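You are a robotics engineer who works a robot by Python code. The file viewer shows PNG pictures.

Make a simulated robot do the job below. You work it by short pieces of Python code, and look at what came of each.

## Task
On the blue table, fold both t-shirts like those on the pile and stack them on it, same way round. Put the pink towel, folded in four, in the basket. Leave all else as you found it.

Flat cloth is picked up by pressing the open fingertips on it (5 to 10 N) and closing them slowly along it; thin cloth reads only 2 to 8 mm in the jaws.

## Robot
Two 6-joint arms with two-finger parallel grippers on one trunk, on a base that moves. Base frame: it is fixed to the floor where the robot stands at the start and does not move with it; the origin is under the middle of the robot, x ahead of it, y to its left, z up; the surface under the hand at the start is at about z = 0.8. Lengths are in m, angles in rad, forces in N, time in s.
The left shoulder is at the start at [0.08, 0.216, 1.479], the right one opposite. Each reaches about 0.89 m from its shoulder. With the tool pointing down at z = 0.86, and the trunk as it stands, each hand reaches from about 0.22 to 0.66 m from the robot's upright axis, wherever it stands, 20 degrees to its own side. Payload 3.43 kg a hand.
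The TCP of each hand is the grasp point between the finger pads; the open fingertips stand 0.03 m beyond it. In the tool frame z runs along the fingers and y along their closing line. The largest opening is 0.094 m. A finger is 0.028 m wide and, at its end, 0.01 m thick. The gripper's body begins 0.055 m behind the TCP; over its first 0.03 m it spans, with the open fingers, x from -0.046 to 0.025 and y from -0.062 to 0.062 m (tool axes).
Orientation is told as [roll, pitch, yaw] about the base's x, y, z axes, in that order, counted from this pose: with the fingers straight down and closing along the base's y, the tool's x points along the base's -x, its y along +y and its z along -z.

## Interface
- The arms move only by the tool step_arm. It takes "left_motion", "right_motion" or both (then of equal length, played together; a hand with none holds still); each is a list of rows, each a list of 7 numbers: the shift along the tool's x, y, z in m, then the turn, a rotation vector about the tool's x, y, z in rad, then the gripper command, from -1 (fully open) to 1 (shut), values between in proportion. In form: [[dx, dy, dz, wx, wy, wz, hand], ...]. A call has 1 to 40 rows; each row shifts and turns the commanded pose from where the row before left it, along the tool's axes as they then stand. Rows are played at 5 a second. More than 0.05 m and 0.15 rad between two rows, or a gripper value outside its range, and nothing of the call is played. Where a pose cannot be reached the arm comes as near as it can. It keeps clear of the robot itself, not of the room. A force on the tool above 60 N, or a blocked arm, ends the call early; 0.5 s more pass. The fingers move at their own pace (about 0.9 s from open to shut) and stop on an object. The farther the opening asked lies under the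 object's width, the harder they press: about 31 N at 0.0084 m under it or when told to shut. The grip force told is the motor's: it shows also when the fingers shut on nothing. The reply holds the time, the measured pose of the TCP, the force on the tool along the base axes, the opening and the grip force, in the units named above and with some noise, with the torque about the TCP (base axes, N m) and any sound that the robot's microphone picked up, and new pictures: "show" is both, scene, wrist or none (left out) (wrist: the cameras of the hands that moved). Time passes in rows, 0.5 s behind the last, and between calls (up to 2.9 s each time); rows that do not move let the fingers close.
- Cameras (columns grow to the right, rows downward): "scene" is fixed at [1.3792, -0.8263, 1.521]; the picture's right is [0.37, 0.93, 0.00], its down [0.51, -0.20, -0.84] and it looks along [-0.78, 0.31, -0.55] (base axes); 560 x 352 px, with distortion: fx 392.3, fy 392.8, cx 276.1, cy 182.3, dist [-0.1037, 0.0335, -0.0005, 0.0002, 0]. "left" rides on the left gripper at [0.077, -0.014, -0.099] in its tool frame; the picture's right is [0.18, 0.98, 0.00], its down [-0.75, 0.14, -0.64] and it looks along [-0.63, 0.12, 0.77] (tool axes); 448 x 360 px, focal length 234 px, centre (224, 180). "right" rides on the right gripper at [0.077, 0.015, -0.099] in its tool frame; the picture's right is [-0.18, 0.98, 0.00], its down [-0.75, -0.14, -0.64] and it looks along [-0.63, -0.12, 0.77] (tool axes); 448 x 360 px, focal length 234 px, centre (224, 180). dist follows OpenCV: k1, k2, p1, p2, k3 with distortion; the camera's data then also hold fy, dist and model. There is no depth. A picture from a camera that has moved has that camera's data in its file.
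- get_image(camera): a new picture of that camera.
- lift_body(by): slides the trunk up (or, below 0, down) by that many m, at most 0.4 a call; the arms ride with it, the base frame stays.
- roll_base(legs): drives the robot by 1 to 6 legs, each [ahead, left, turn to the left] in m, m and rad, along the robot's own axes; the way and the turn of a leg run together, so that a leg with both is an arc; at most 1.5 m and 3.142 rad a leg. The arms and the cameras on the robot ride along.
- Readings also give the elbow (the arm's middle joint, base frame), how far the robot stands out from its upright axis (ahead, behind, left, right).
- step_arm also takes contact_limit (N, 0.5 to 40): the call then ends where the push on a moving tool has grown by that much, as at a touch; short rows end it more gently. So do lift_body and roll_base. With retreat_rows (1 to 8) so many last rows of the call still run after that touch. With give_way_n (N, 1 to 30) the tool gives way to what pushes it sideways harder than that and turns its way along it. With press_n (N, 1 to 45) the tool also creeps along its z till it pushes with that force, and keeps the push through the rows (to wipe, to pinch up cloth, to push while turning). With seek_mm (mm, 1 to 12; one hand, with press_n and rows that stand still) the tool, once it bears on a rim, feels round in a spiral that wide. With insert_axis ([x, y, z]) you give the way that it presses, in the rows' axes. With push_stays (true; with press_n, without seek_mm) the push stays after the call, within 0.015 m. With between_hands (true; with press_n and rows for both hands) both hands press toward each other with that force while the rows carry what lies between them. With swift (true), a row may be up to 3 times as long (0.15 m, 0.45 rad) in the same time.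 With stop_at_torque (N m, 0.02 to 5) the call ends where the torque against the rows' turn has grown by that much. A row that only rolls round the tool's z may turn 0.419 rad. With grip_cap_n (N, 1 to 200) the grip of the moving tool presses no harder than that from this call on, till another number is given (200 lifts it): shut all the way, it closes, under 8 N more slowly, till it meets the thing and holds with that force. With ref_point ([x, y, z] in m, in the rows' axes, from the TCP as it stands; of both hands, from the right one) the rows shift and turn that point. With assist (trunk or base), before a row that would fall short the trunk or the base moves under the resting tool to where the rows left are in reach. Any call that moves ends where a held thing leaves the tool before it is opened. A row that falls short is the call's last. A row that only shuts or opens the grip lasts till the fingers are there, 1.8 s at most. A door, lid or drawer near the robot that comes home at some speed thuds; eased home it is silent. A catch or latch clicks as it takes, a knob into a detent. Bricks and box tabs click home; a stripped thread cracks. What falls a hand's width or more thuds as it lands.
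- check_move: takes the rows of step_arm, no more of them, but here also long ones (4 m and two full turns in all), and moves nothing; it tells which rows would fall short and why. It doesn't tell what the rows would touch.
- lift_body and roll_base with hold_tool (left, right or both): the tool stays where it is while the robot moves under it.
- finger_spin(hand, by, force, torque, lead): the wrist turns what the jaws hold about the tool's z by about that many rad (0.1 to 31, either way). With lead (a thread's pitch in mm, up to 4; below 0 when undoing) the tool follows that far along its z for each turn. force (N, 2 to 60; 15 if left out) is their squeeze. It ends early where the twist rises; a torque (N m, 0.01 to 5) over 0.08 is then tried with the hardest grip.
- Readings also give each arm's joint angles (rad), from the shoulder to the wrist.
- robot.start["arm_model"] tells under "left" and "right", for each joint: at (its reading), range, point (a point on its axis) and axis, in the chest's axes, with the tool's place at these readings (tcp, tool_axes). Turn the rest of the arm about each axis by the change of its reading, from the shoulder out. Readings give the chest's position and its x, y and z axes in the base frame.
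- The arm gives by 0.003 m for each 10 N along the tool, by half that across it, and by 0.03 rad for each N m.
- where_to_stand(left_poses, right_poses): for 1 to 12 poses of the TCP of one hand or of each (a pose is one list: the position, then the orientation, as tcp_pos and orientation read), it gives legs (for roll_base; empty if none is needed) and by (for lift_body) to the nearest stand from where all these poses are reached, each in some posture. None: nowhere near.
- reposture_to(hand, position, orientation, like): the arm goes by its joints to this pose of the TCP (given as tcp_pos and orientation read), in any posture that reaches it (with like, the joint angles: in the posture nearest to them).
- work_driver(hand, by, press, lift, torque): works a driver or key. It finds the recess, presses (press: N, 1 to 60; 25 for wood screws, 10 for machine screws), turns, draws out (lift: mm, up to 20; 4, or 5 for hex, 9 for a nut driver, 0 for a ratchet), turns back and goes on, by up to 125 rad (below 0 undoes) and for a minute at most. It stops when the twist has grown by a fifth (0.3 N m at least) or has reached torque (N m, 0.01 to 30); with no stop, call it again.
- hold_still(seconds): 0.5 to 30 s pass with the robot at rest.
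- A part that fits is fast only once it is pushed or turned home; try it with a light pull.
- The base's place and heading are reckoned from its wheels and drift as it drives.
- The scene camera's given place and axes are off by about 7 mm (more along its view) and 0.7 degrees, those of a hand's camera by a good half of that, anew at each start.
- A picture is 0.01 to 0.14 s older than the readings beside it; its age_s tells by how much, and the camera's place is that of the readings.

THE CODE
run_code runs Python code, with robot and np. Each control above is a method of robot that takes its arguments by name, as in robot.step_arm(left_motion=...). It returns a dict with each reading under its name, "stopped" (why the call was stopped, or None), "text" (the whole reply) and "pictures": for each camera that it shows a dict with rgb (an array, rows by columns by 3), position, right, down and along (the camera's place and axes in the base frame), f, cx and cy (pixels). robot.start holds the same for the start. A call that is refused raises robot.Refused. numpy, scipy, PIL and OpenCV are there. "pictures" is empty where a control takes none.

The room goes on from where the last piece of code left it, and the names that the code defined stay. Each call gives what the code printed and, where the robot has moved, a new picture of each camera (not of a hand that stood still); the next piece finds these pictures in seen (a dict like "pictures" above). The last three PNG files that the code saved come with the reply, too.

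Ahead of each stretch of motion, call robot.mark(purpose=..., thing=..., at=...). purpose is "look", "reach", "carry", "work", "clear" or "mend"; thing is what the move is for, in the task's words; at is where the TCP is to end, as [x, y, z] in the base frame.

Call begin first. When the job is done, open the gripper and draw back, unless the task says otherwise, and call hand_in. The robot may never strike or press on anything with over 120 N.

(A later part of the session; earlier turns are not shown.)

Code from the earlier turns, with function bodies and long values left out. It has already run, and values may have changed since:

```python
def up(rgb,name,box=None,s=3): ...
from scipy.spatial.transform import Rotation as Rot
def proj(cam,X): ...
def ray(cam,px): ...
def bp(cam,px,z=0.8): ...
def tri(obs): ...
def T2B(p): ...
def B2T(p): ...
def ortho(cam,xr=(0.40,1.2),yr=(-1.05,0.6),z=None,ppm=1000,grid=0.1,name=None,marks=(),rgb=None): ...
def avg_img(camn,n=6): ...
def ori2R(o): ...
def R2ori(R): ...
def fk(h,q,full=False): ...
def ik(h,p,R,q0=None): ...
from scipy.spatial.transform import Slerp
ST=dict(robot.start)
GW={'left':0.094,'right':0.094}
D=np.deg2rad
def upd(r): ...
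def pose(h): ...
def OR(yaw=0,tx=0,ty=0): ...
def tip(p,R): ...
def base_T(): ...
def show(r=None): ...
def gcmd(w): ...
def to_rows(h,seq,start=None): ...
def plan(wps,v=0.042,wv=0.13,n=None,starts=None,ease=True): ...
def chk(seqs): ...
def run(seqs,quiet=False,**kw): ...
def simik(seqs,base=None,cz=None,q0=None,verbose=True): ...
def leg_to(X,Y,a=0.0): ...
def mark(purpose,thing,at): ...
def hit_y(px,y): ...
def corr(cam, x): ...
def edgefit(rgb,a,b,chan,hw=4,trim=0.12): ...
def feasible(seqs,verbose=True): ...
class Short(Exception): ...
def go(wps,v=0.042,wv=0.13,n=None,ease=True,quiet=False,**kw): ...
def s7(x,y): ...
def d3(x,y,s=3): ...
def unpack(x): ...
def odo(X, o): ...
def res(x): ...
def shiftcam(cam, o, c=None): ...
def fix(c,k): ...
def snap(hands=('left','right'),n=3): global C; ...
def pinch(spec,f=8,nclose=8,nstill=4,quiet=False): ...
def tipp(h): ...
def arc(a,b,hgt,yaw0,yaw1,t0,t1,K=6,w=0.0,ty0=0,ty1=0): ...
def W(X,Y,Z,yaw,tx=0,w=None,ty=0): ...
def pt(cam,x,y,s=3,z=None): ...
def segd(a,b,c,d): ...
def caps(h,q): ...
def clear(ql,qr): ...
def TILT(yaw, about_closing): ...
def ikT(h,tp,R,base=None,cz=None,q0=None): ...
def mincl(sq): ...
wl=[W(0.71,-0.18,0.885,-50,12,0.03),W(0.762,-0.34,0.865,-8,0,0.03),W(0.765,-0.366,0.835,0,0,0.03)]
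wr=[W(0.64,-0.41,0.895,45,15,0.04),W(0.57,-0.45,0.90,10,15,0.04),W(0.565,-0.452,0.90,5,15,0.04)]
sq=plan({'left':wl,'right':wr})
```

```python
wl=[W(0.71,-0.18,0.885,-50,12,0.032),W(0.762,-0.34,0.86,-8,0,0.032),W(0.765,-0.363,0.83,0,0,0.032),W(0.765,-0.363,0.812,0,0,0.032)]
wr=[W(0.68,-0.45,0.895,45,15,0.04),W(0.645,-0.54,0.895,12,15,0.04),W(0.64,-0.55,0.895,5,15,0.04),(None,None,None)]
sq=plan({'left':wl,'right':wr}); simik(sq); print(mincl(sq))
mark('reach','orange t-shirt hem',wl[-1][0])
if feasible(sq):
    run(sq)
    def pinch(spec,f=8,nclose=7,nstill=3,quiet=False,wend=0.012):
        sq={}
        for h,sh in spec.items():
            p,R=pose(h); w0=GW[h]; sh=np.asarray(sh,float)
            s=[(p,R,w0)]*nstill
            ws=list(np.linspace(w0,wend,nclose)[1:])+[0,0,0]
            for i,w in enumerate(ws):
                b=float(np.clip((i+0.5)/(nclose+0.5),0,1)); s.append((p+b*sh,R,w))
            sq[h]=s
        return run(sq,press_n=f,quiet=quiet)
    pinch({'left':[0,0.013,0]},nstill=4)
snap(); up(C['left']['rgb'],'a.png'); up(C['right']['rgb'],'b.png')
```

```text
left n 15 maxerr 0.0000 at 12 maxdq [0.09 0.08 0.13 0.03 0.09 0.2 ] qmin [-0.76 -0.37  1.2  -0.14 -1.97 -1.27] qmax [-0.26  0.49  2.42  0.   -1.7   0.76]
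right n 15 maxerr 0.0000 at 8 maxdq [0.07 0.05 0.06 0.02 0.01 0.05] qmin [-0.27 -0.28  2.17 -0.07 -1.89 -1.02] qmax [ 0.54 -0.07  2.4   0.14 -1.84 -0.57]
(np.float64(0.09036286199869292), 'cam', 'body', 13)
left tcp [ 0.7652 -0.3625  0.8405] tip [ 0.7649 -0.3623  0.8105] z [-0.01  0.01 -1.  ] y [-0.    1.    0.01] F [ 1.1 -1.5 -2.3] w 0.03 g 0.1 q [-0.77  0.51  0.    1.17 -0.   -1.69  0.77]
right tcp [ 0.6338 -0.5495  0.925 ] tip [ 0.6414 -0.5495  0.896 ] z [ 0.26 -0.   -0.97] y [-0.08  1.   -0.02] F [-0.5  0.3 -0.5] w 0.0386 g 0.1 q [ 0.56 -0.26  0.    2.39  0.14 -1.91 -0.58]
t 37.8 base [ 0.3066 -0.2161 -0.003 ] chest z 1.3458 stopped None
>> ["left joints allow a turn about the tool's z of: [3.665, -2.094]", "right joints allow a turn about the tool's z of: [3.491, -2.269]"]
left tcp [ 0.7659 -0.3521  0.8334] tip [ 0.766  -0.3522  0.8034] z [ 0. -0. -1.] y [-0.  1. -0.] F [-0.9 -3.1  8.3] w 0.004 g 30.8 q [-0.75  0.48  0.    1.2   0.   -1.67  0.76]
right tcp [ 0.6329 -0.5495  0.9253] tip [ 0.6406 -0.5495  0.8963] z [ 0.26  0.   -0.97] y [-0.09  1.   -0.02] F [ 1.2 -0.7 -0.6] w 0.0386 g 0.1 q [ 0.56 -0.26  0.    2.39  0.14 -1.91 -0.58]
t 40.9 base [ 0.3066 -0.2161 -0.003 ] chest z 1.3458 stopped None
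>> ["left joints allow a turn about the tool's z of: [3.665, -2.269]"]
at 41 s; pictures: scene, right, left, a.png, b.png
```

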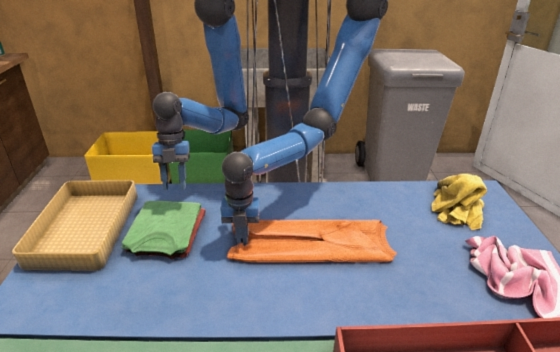

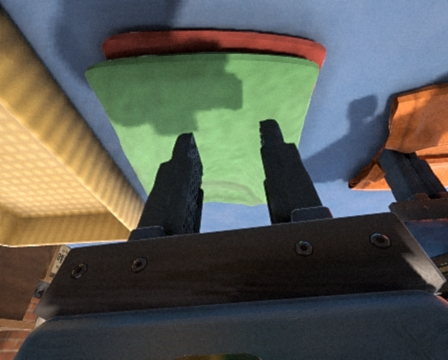

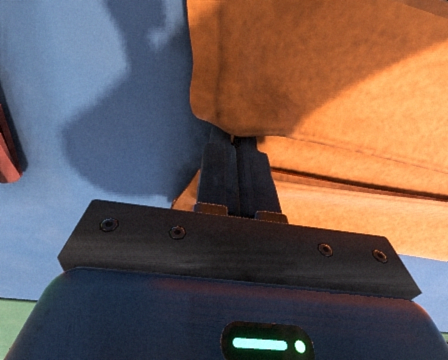

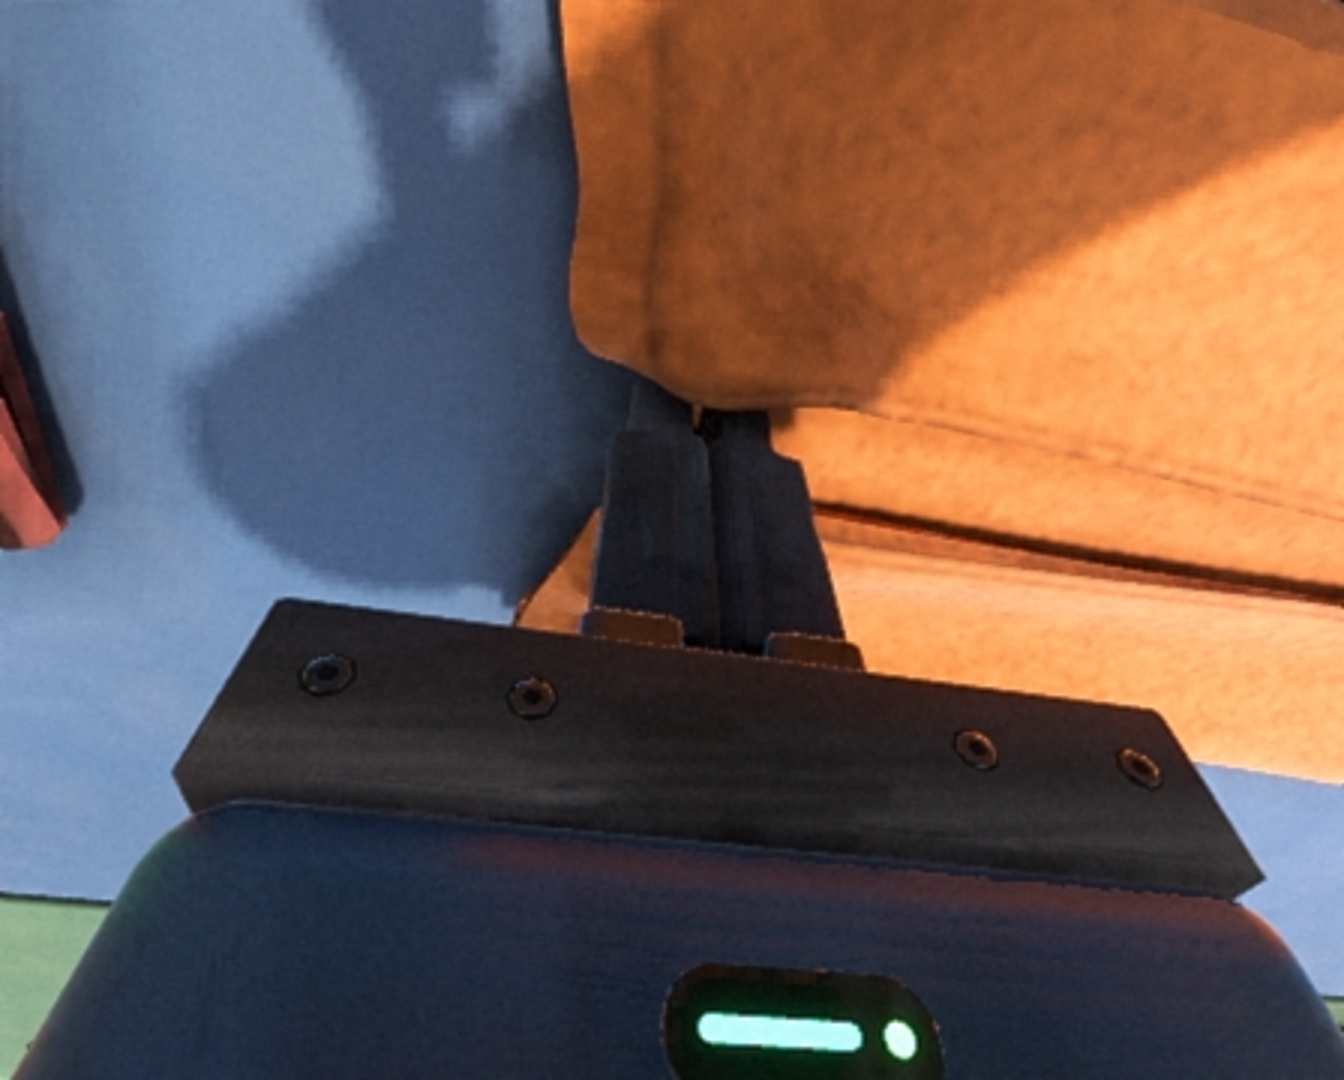

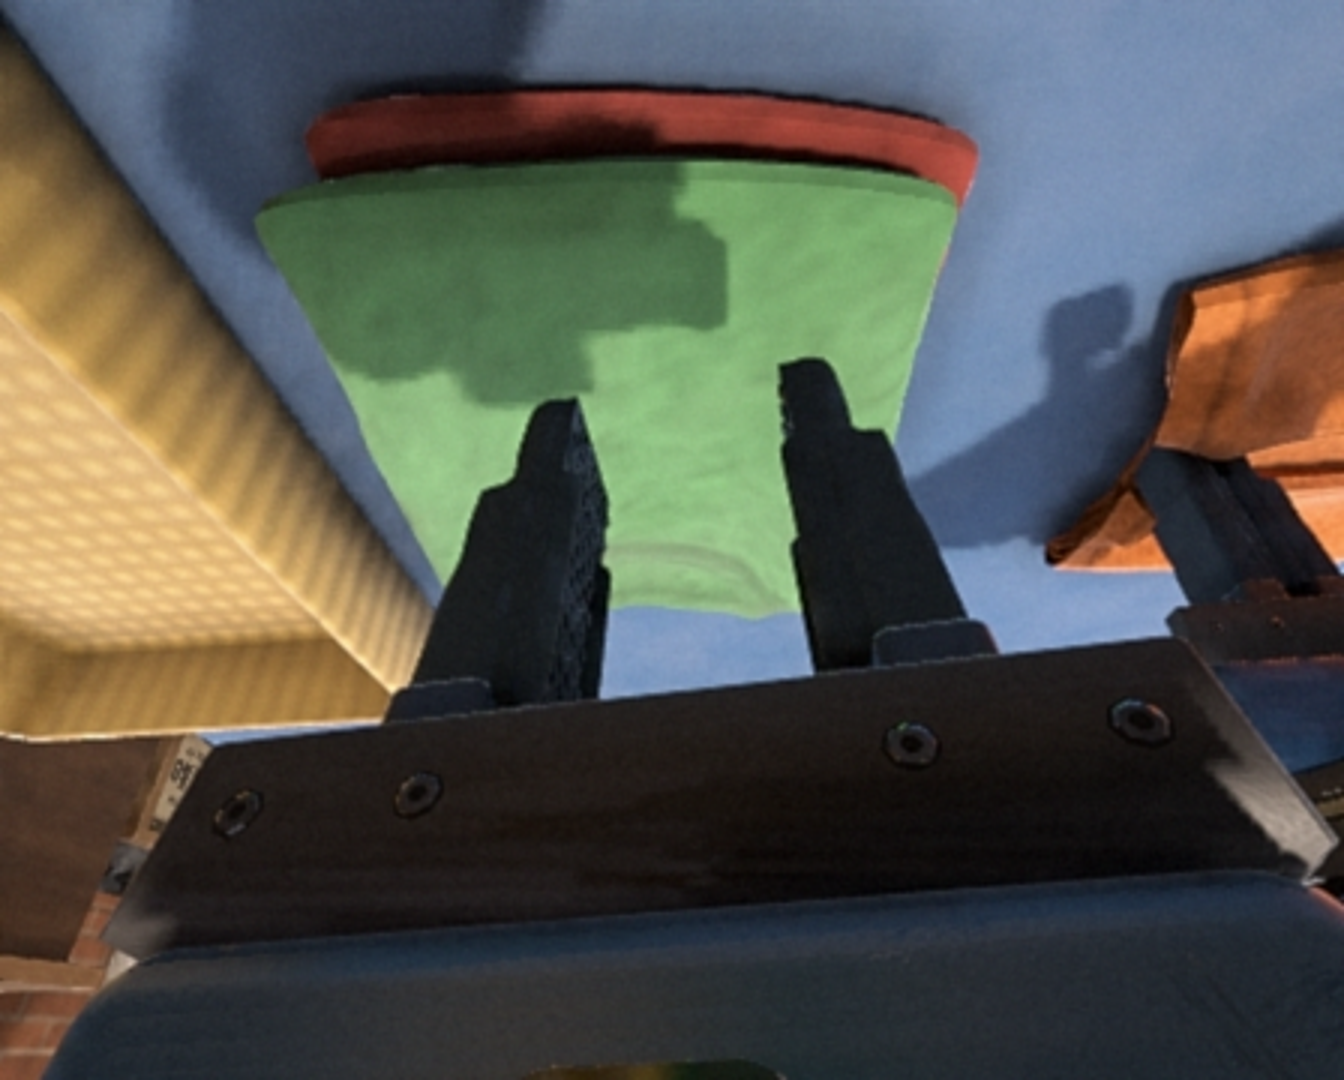

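```python
a=tipp('left')
WL=arc(a,[0.767,0.013,0.826],0.115,0,0,0,0,K=10,ty0=0,ty1=-42)
wr=[(None,None,None)]*7
pr,Rr=pose('right')
e=W(0.70,-0.40,0.89,0,8,0.04,ty=15)
sl=Slerp([0,1],Rot.from_matrix([Rr,e[1]]))
wr=[(pr+(e[0]-pr)*u,sl(u).as_matrix(),0.04) for u in (0,0,0.03,0.2,0.5,0.8,1)]
sq=plan({'left':WL[:7],'right':wr},v=0.034); simik(sq); print(mincl(sq))
mark('work','orange t-shirt: fold hem to collar',WL[-1][0])
if feasible(sq): run(sq)
snap(); up(C['left']['rgb'],'a.png'); up(C['right']['rgb'],'b.png'); up(C['scene']['rgb'],'c.png',(200,130,430,300),6)
```

```text
left n 13 maxerr 0.0145 at 12 maxdq [0.11 0.05 0.14 0.08 0.09 0.08] qmin [-0.74  0.11  1.28  0.01 -2.    0.14] qmax [ 0.18  0.46  2.01  0.66 -1.74  0.74]
right n 13 maxerr 0.0000 at 5 maxdq [0.08 0.03 0.03 0.03 0.02 0.1 ] qmin [ 0.1  -0.27  2.24  0.14 -1.99 -0.57] qmax [ 0.54 -0.12  2.4   0.3  -1.9   0.04]
(np.float64(0.10434811903111027), 'cam', 'body', 0)
check: left hand would fall short: row 7, 8, 11 (row 7: joint 5 at its end (1 is at the shoulder); short by 0.032 m and 0.052 rad; the last pose is in reach with the trunk moved by 0.05 m; with assist the robot looks for a place from which the rows are in reach)
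at 41 s; pictures: scene, a.png, b.png, c.png
```

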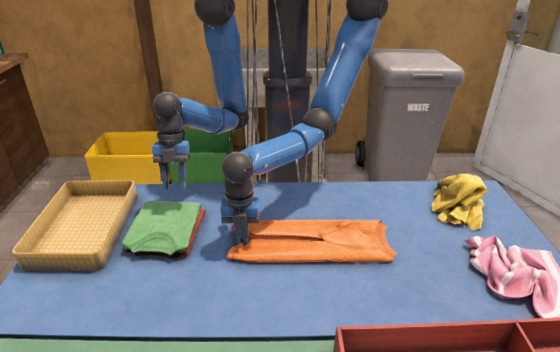

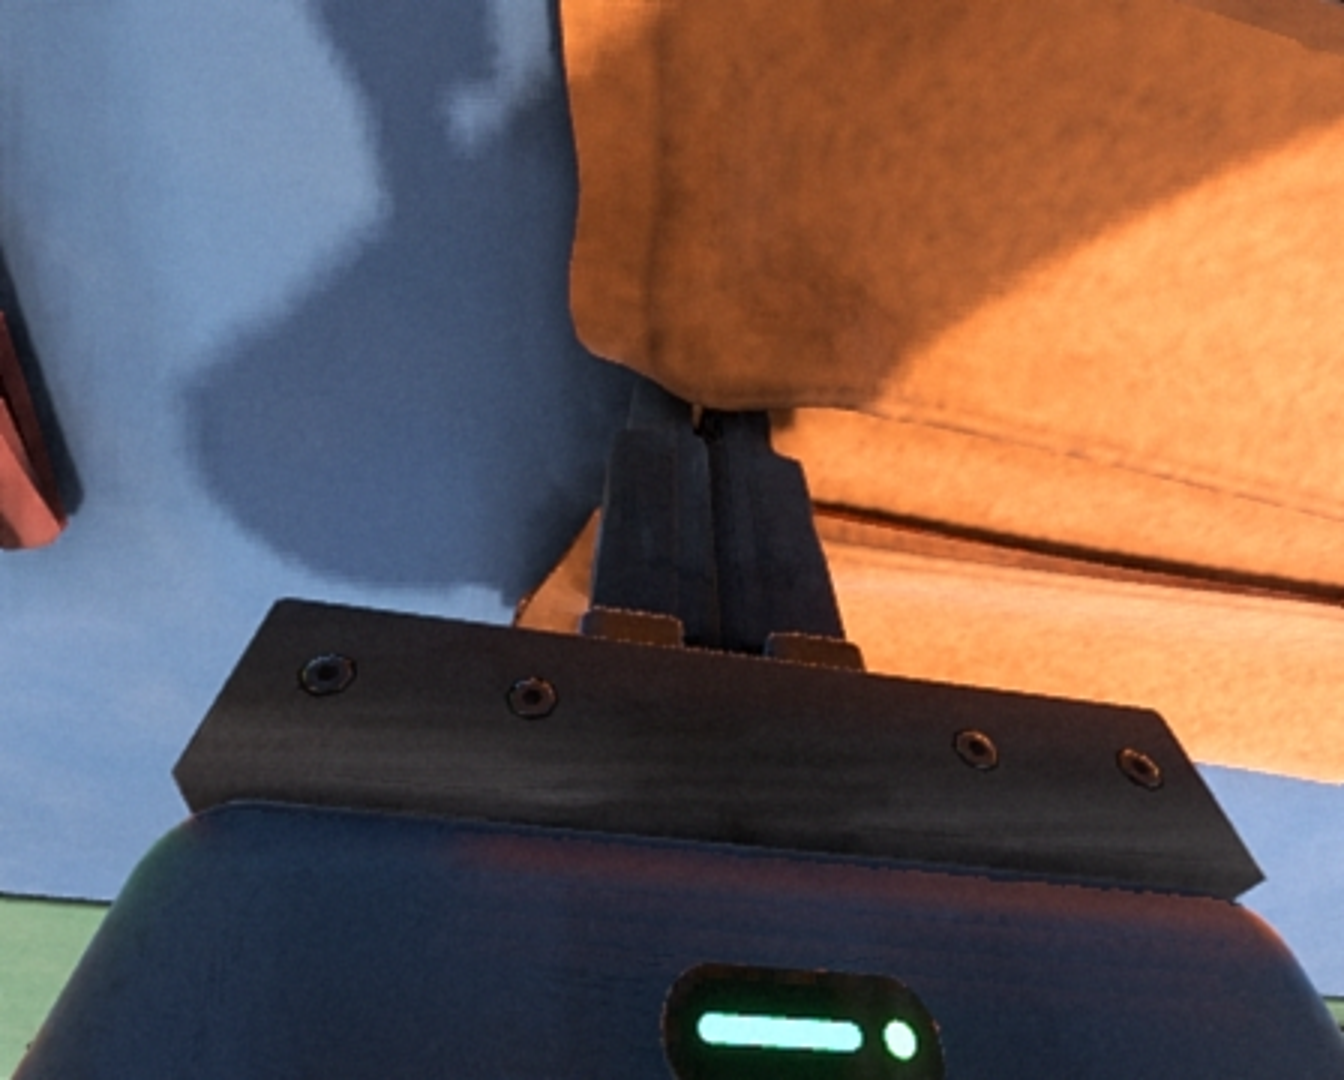

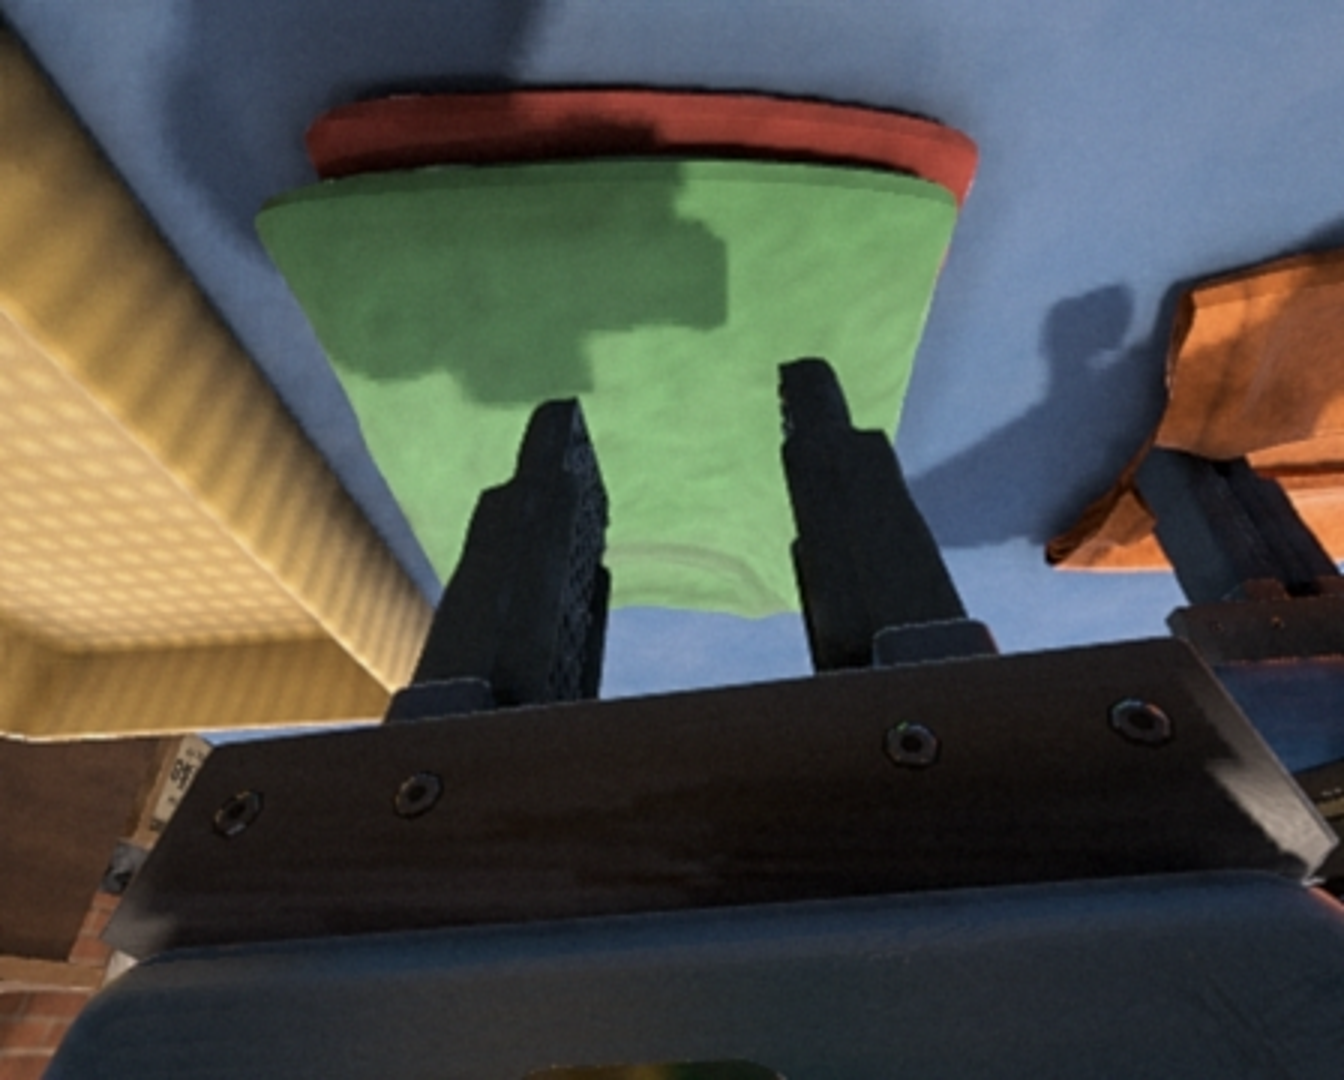

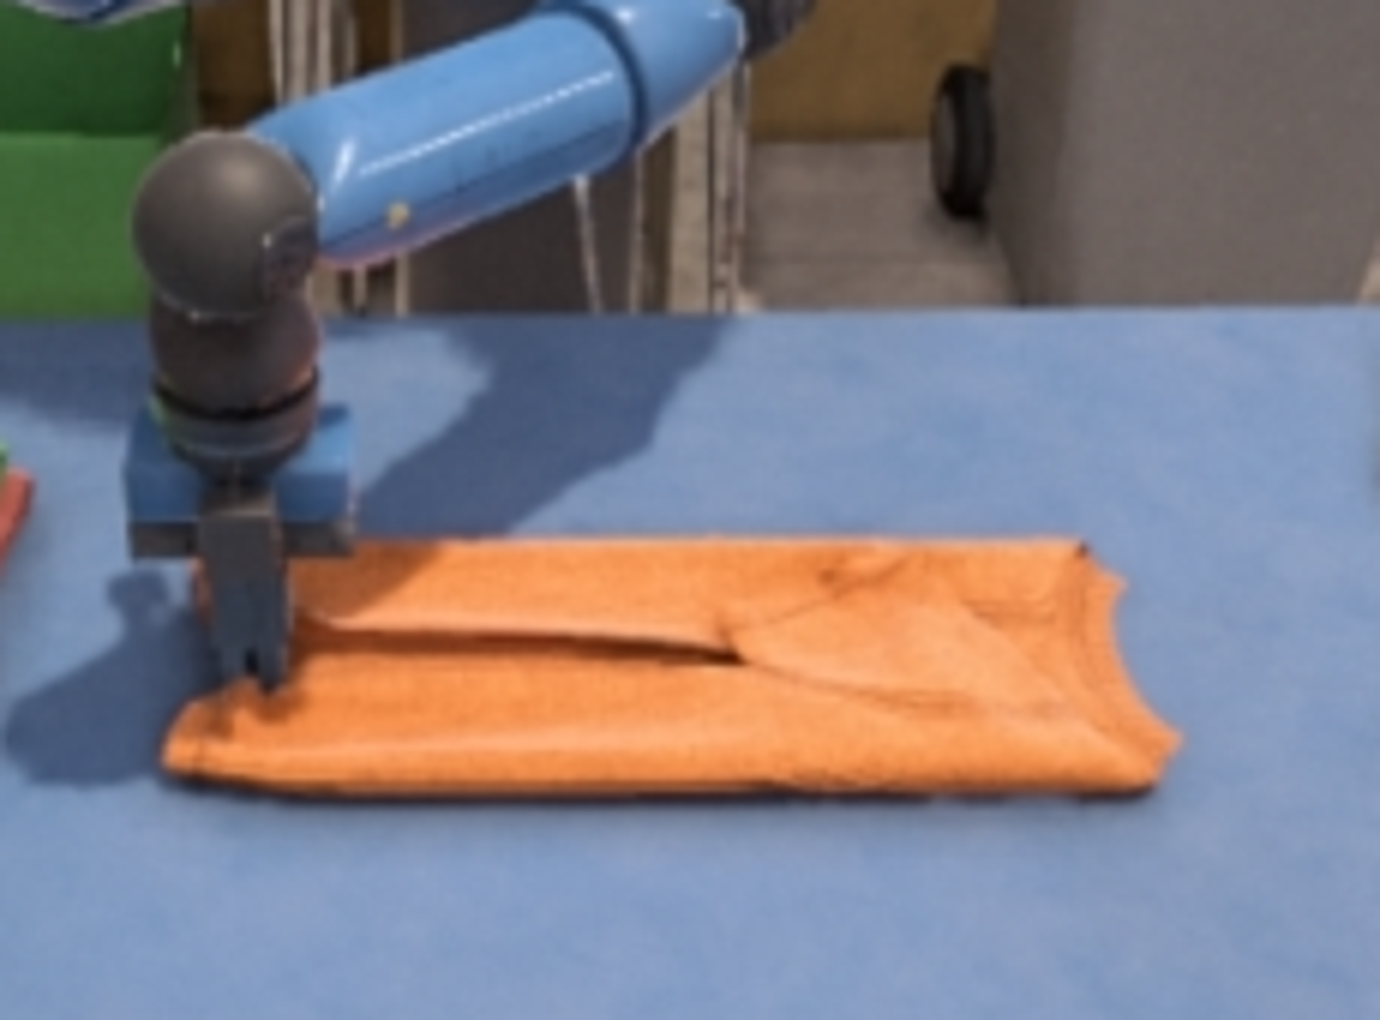

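```python
mark('work','orange t-shirt: fold hem to collar',WL[-1][0])
r=upd(robot.lift_body(by=0.10,hold_tool='left')); show(r)
pr,Rr=pose('right')
e=W(0.70,-0.40,0.92,0,5,0.04,ty=15)
sl=Slerp([0,1],Rot.from_matrix([Rr,e[1]]))
wr=[(pr+(e[0]-pr)*u,sl(u).as_matrix(),0.04) for u in (0,0,0.03,0.2,0.5,0.8,1)]
sq=plan({'left':WL[:7],'right':wr},v=0.034); simik(sq); print(mincl(sq))
if feasible(sq): run(sq)
snap(); up(C['left']['rgb'],'a.png'); up(C['right']['rgb'],'b.png'); up(C['scene']['rgb'],'c.png',(200,130,430,300),6)
```

```text
left tcp [ 0.766  -0.3523  0.8334] tip [ 0.7661 -0.3522  0.8034] z [ 0.  0. -1.] y [-0.01  1.    0.  ] F [-2.  -0.9 10.3] w 0.004 g 30.9 q [-0.75  0.56  0.    0.74 -0.   -1.31  0.76]
right tcp [ 0.6322 -0.5495  1.0248] tip [ 0.6399 -0.5495  0.9958] z [ 0.26  0.   -0.97] y [-0.09  1.   -0.02] F [ 1.3 -0.3  0. ] w 0.0386 g 0.0 q [ 0.56 -0.26  0.    2.4   0.14 -1.91 -0.58]
t 43.0 base [ 0.3066 -0.2161 -0.003 ] chest z 1.4439 stopped None
left n 13 maxerr 0.0000 at 9 maxdq [0.11 0.07 0.19 0.07 0.12 0.1 ] qmin [-0.74  0.07  0.91  0.   -1.83 -0.04] qmax [ 0.18  0.5   1.78  0.59 -1.4   0.74]
right n 13 maxerr 0.0000 at 3 maxdq [0.08 0.02 0.06 0.03 0.02 0.1 ] qmin [ 0.09 -0.27  2.04  0.14 -1.91 -0.57] qmax [ 0.54 -0.15  2.4   0.28 -1.82 -0.02]
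(np.float64(0.13776190779032557), 'fore2', 'body', 0)
left tcp [ 0.7677 -0.0438  0.9346] tip [ 0.7675 -0.0603  0.9095] z [-0.   -0.55 -0.84] y [-0.    0.84 -0.55] F [ 1.8  0.6 -3.2] w 0.0033 g 30.6 q [ 0.17  0.09  0.    1.66  0.59 -1.82 -0.04]
right tcp [ 0.6982 -0.4086  0.9484] tip [ 0.7008 -0.401   0.9195] z [ 0.08  0.25 -0.96] y [-0.02  0.97  0.25] F [ 0.3 -1.5 -0.2] w 0.0386 g 0.0 q [ 0.11 -0.14  0.    2.04  0.27 -1.83 -0.04]
t 46.2 base [ 0.3066 -0.2161 -0.003 ] chest z 1.4438 stopped None
>> ["left joints allow a turn about the tool's z of: [2.967, -2.967]", "right joints allow a turn about the tool's z of: [2.967, -2.967]"]
at 46 s; pictures: scene, right, left, a.png, b.png, c.png
```

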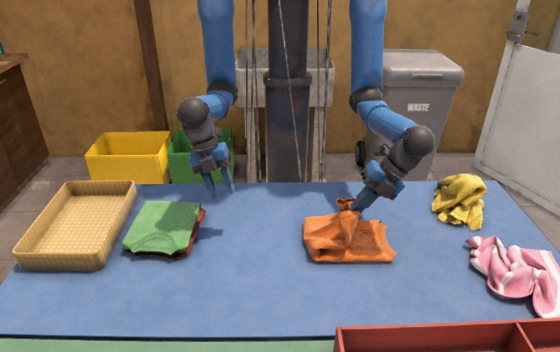

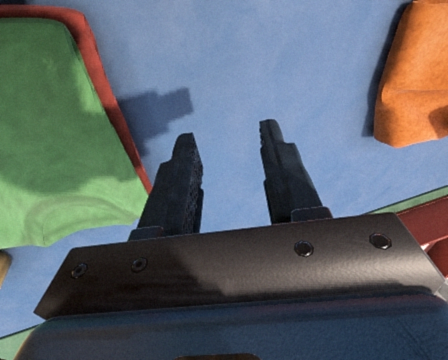

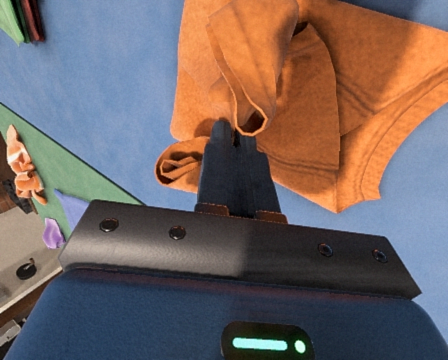

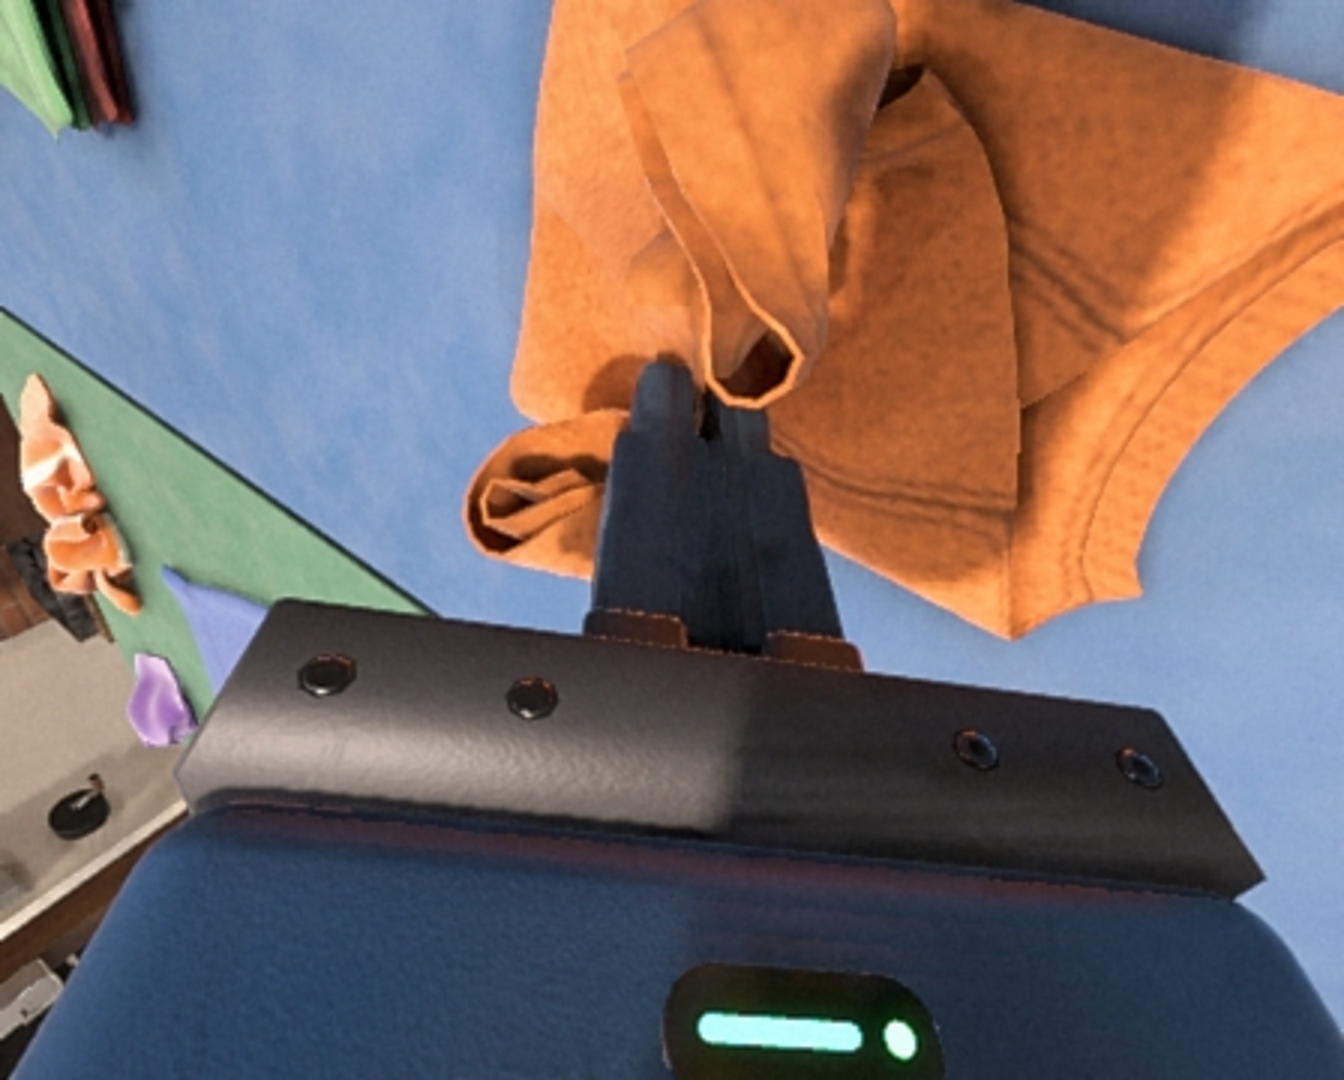

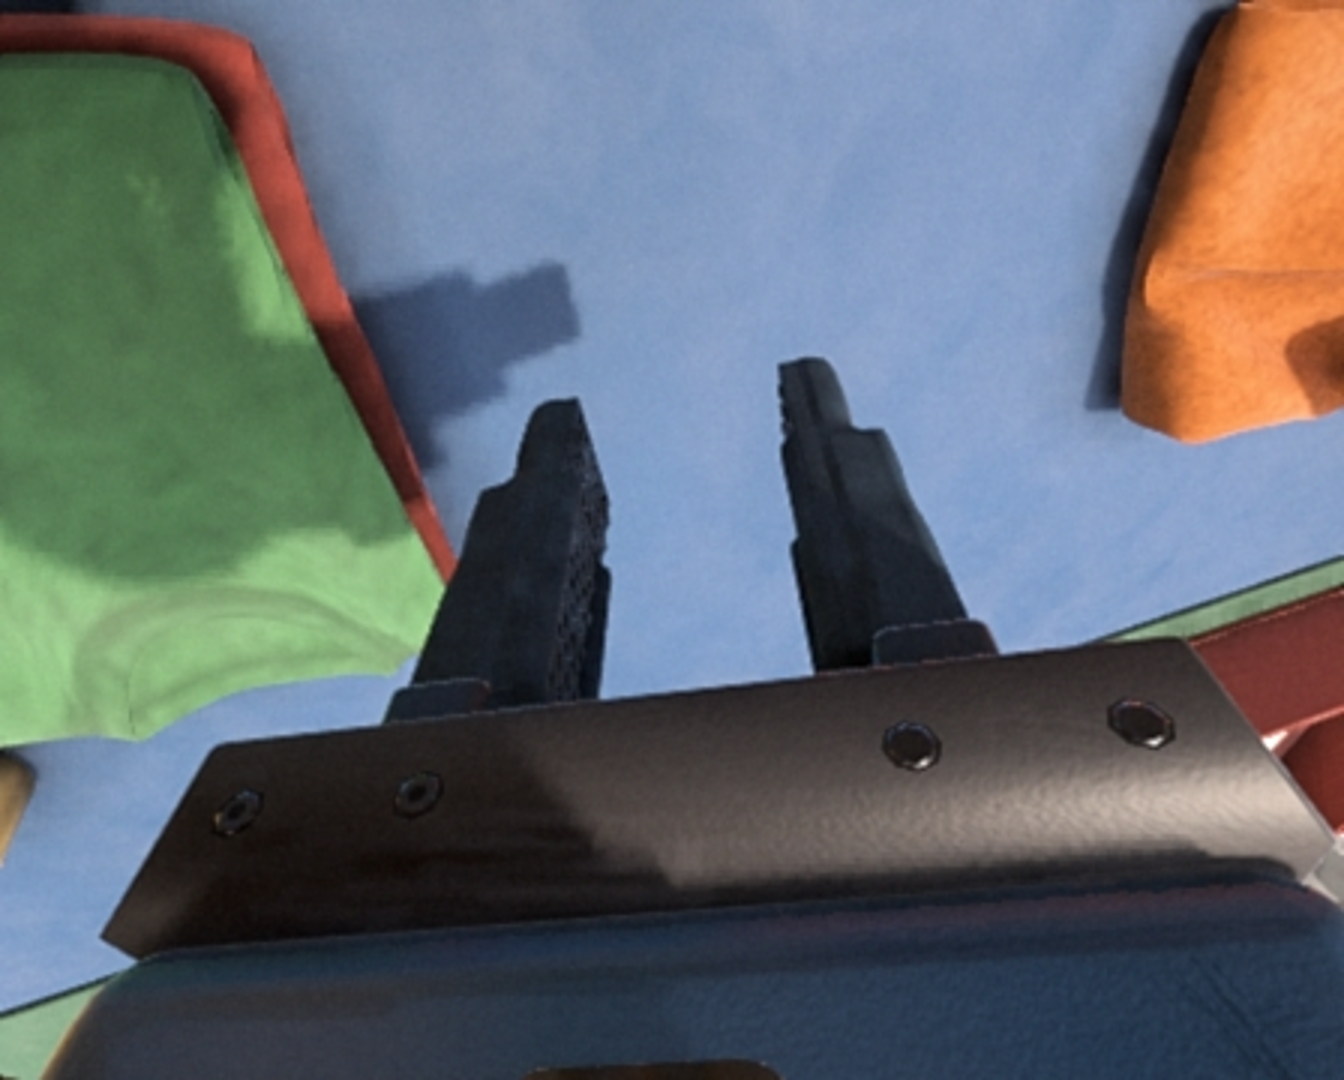

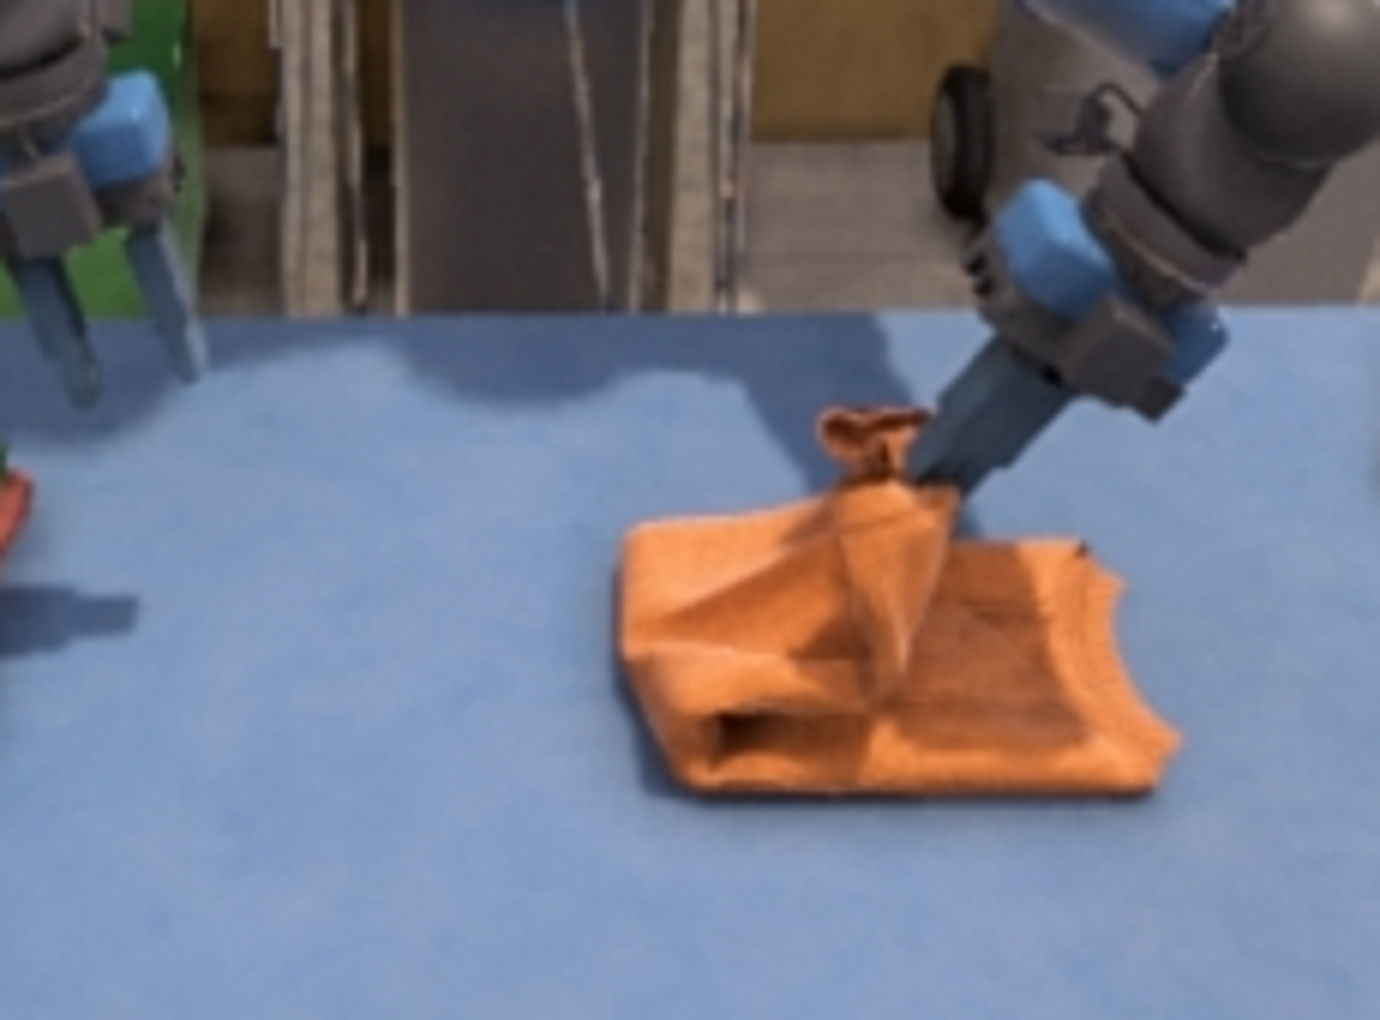

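```python
wl=[W(0.767,-0.02,0.885,0,0,0,ty=-42),W(0.767,0.005,0.853,0,0,0,ty=-48),W(0.767,0.012,0.832,0,0,0,ty=-50)]
go({'left':wl},v=0.03)
snap(); up(C['left']['rgb'],'a.png'); up(C['right']['rgb'],'b.png'); up(C['scene']['rgb'],'c.png',(280,170,430,280),9)
```

```text
left tcp [0.7673 0.0349 0.8511] tip [0.7671 0.0119 0.8318] z [-0.01 -0.77 -0.64] y [ 0.    0.64 -0.77] F [ 2.   0.6 -1.4] w 0.0033 g 31.1 q [ 0.46  0.26  0.    1.04  0.77 -1.73 -0.51]
right tcp [ 0.6983 -0.4086  0.9484] tip [ 0.7009 -0.401   0.9195] z [ 0.08  0.25 -0.96] y [-0.02  0.97  0.25] F [-0.1 -0.8  0.6] w 0.0386 g 0.0 q [ 0.11 -0.14  0.    2.04  0.27 -1.83 -0.04]
t 47.9 base [ 0.3066 -0.2161 -0.003 ] chest z 1.4438 stopped None
>> ["left joints allow a turn about the tool's z of: [2.443, -3.491]"]
at 48 s; pictures: scene, left, a.png, b.png, c.png
```

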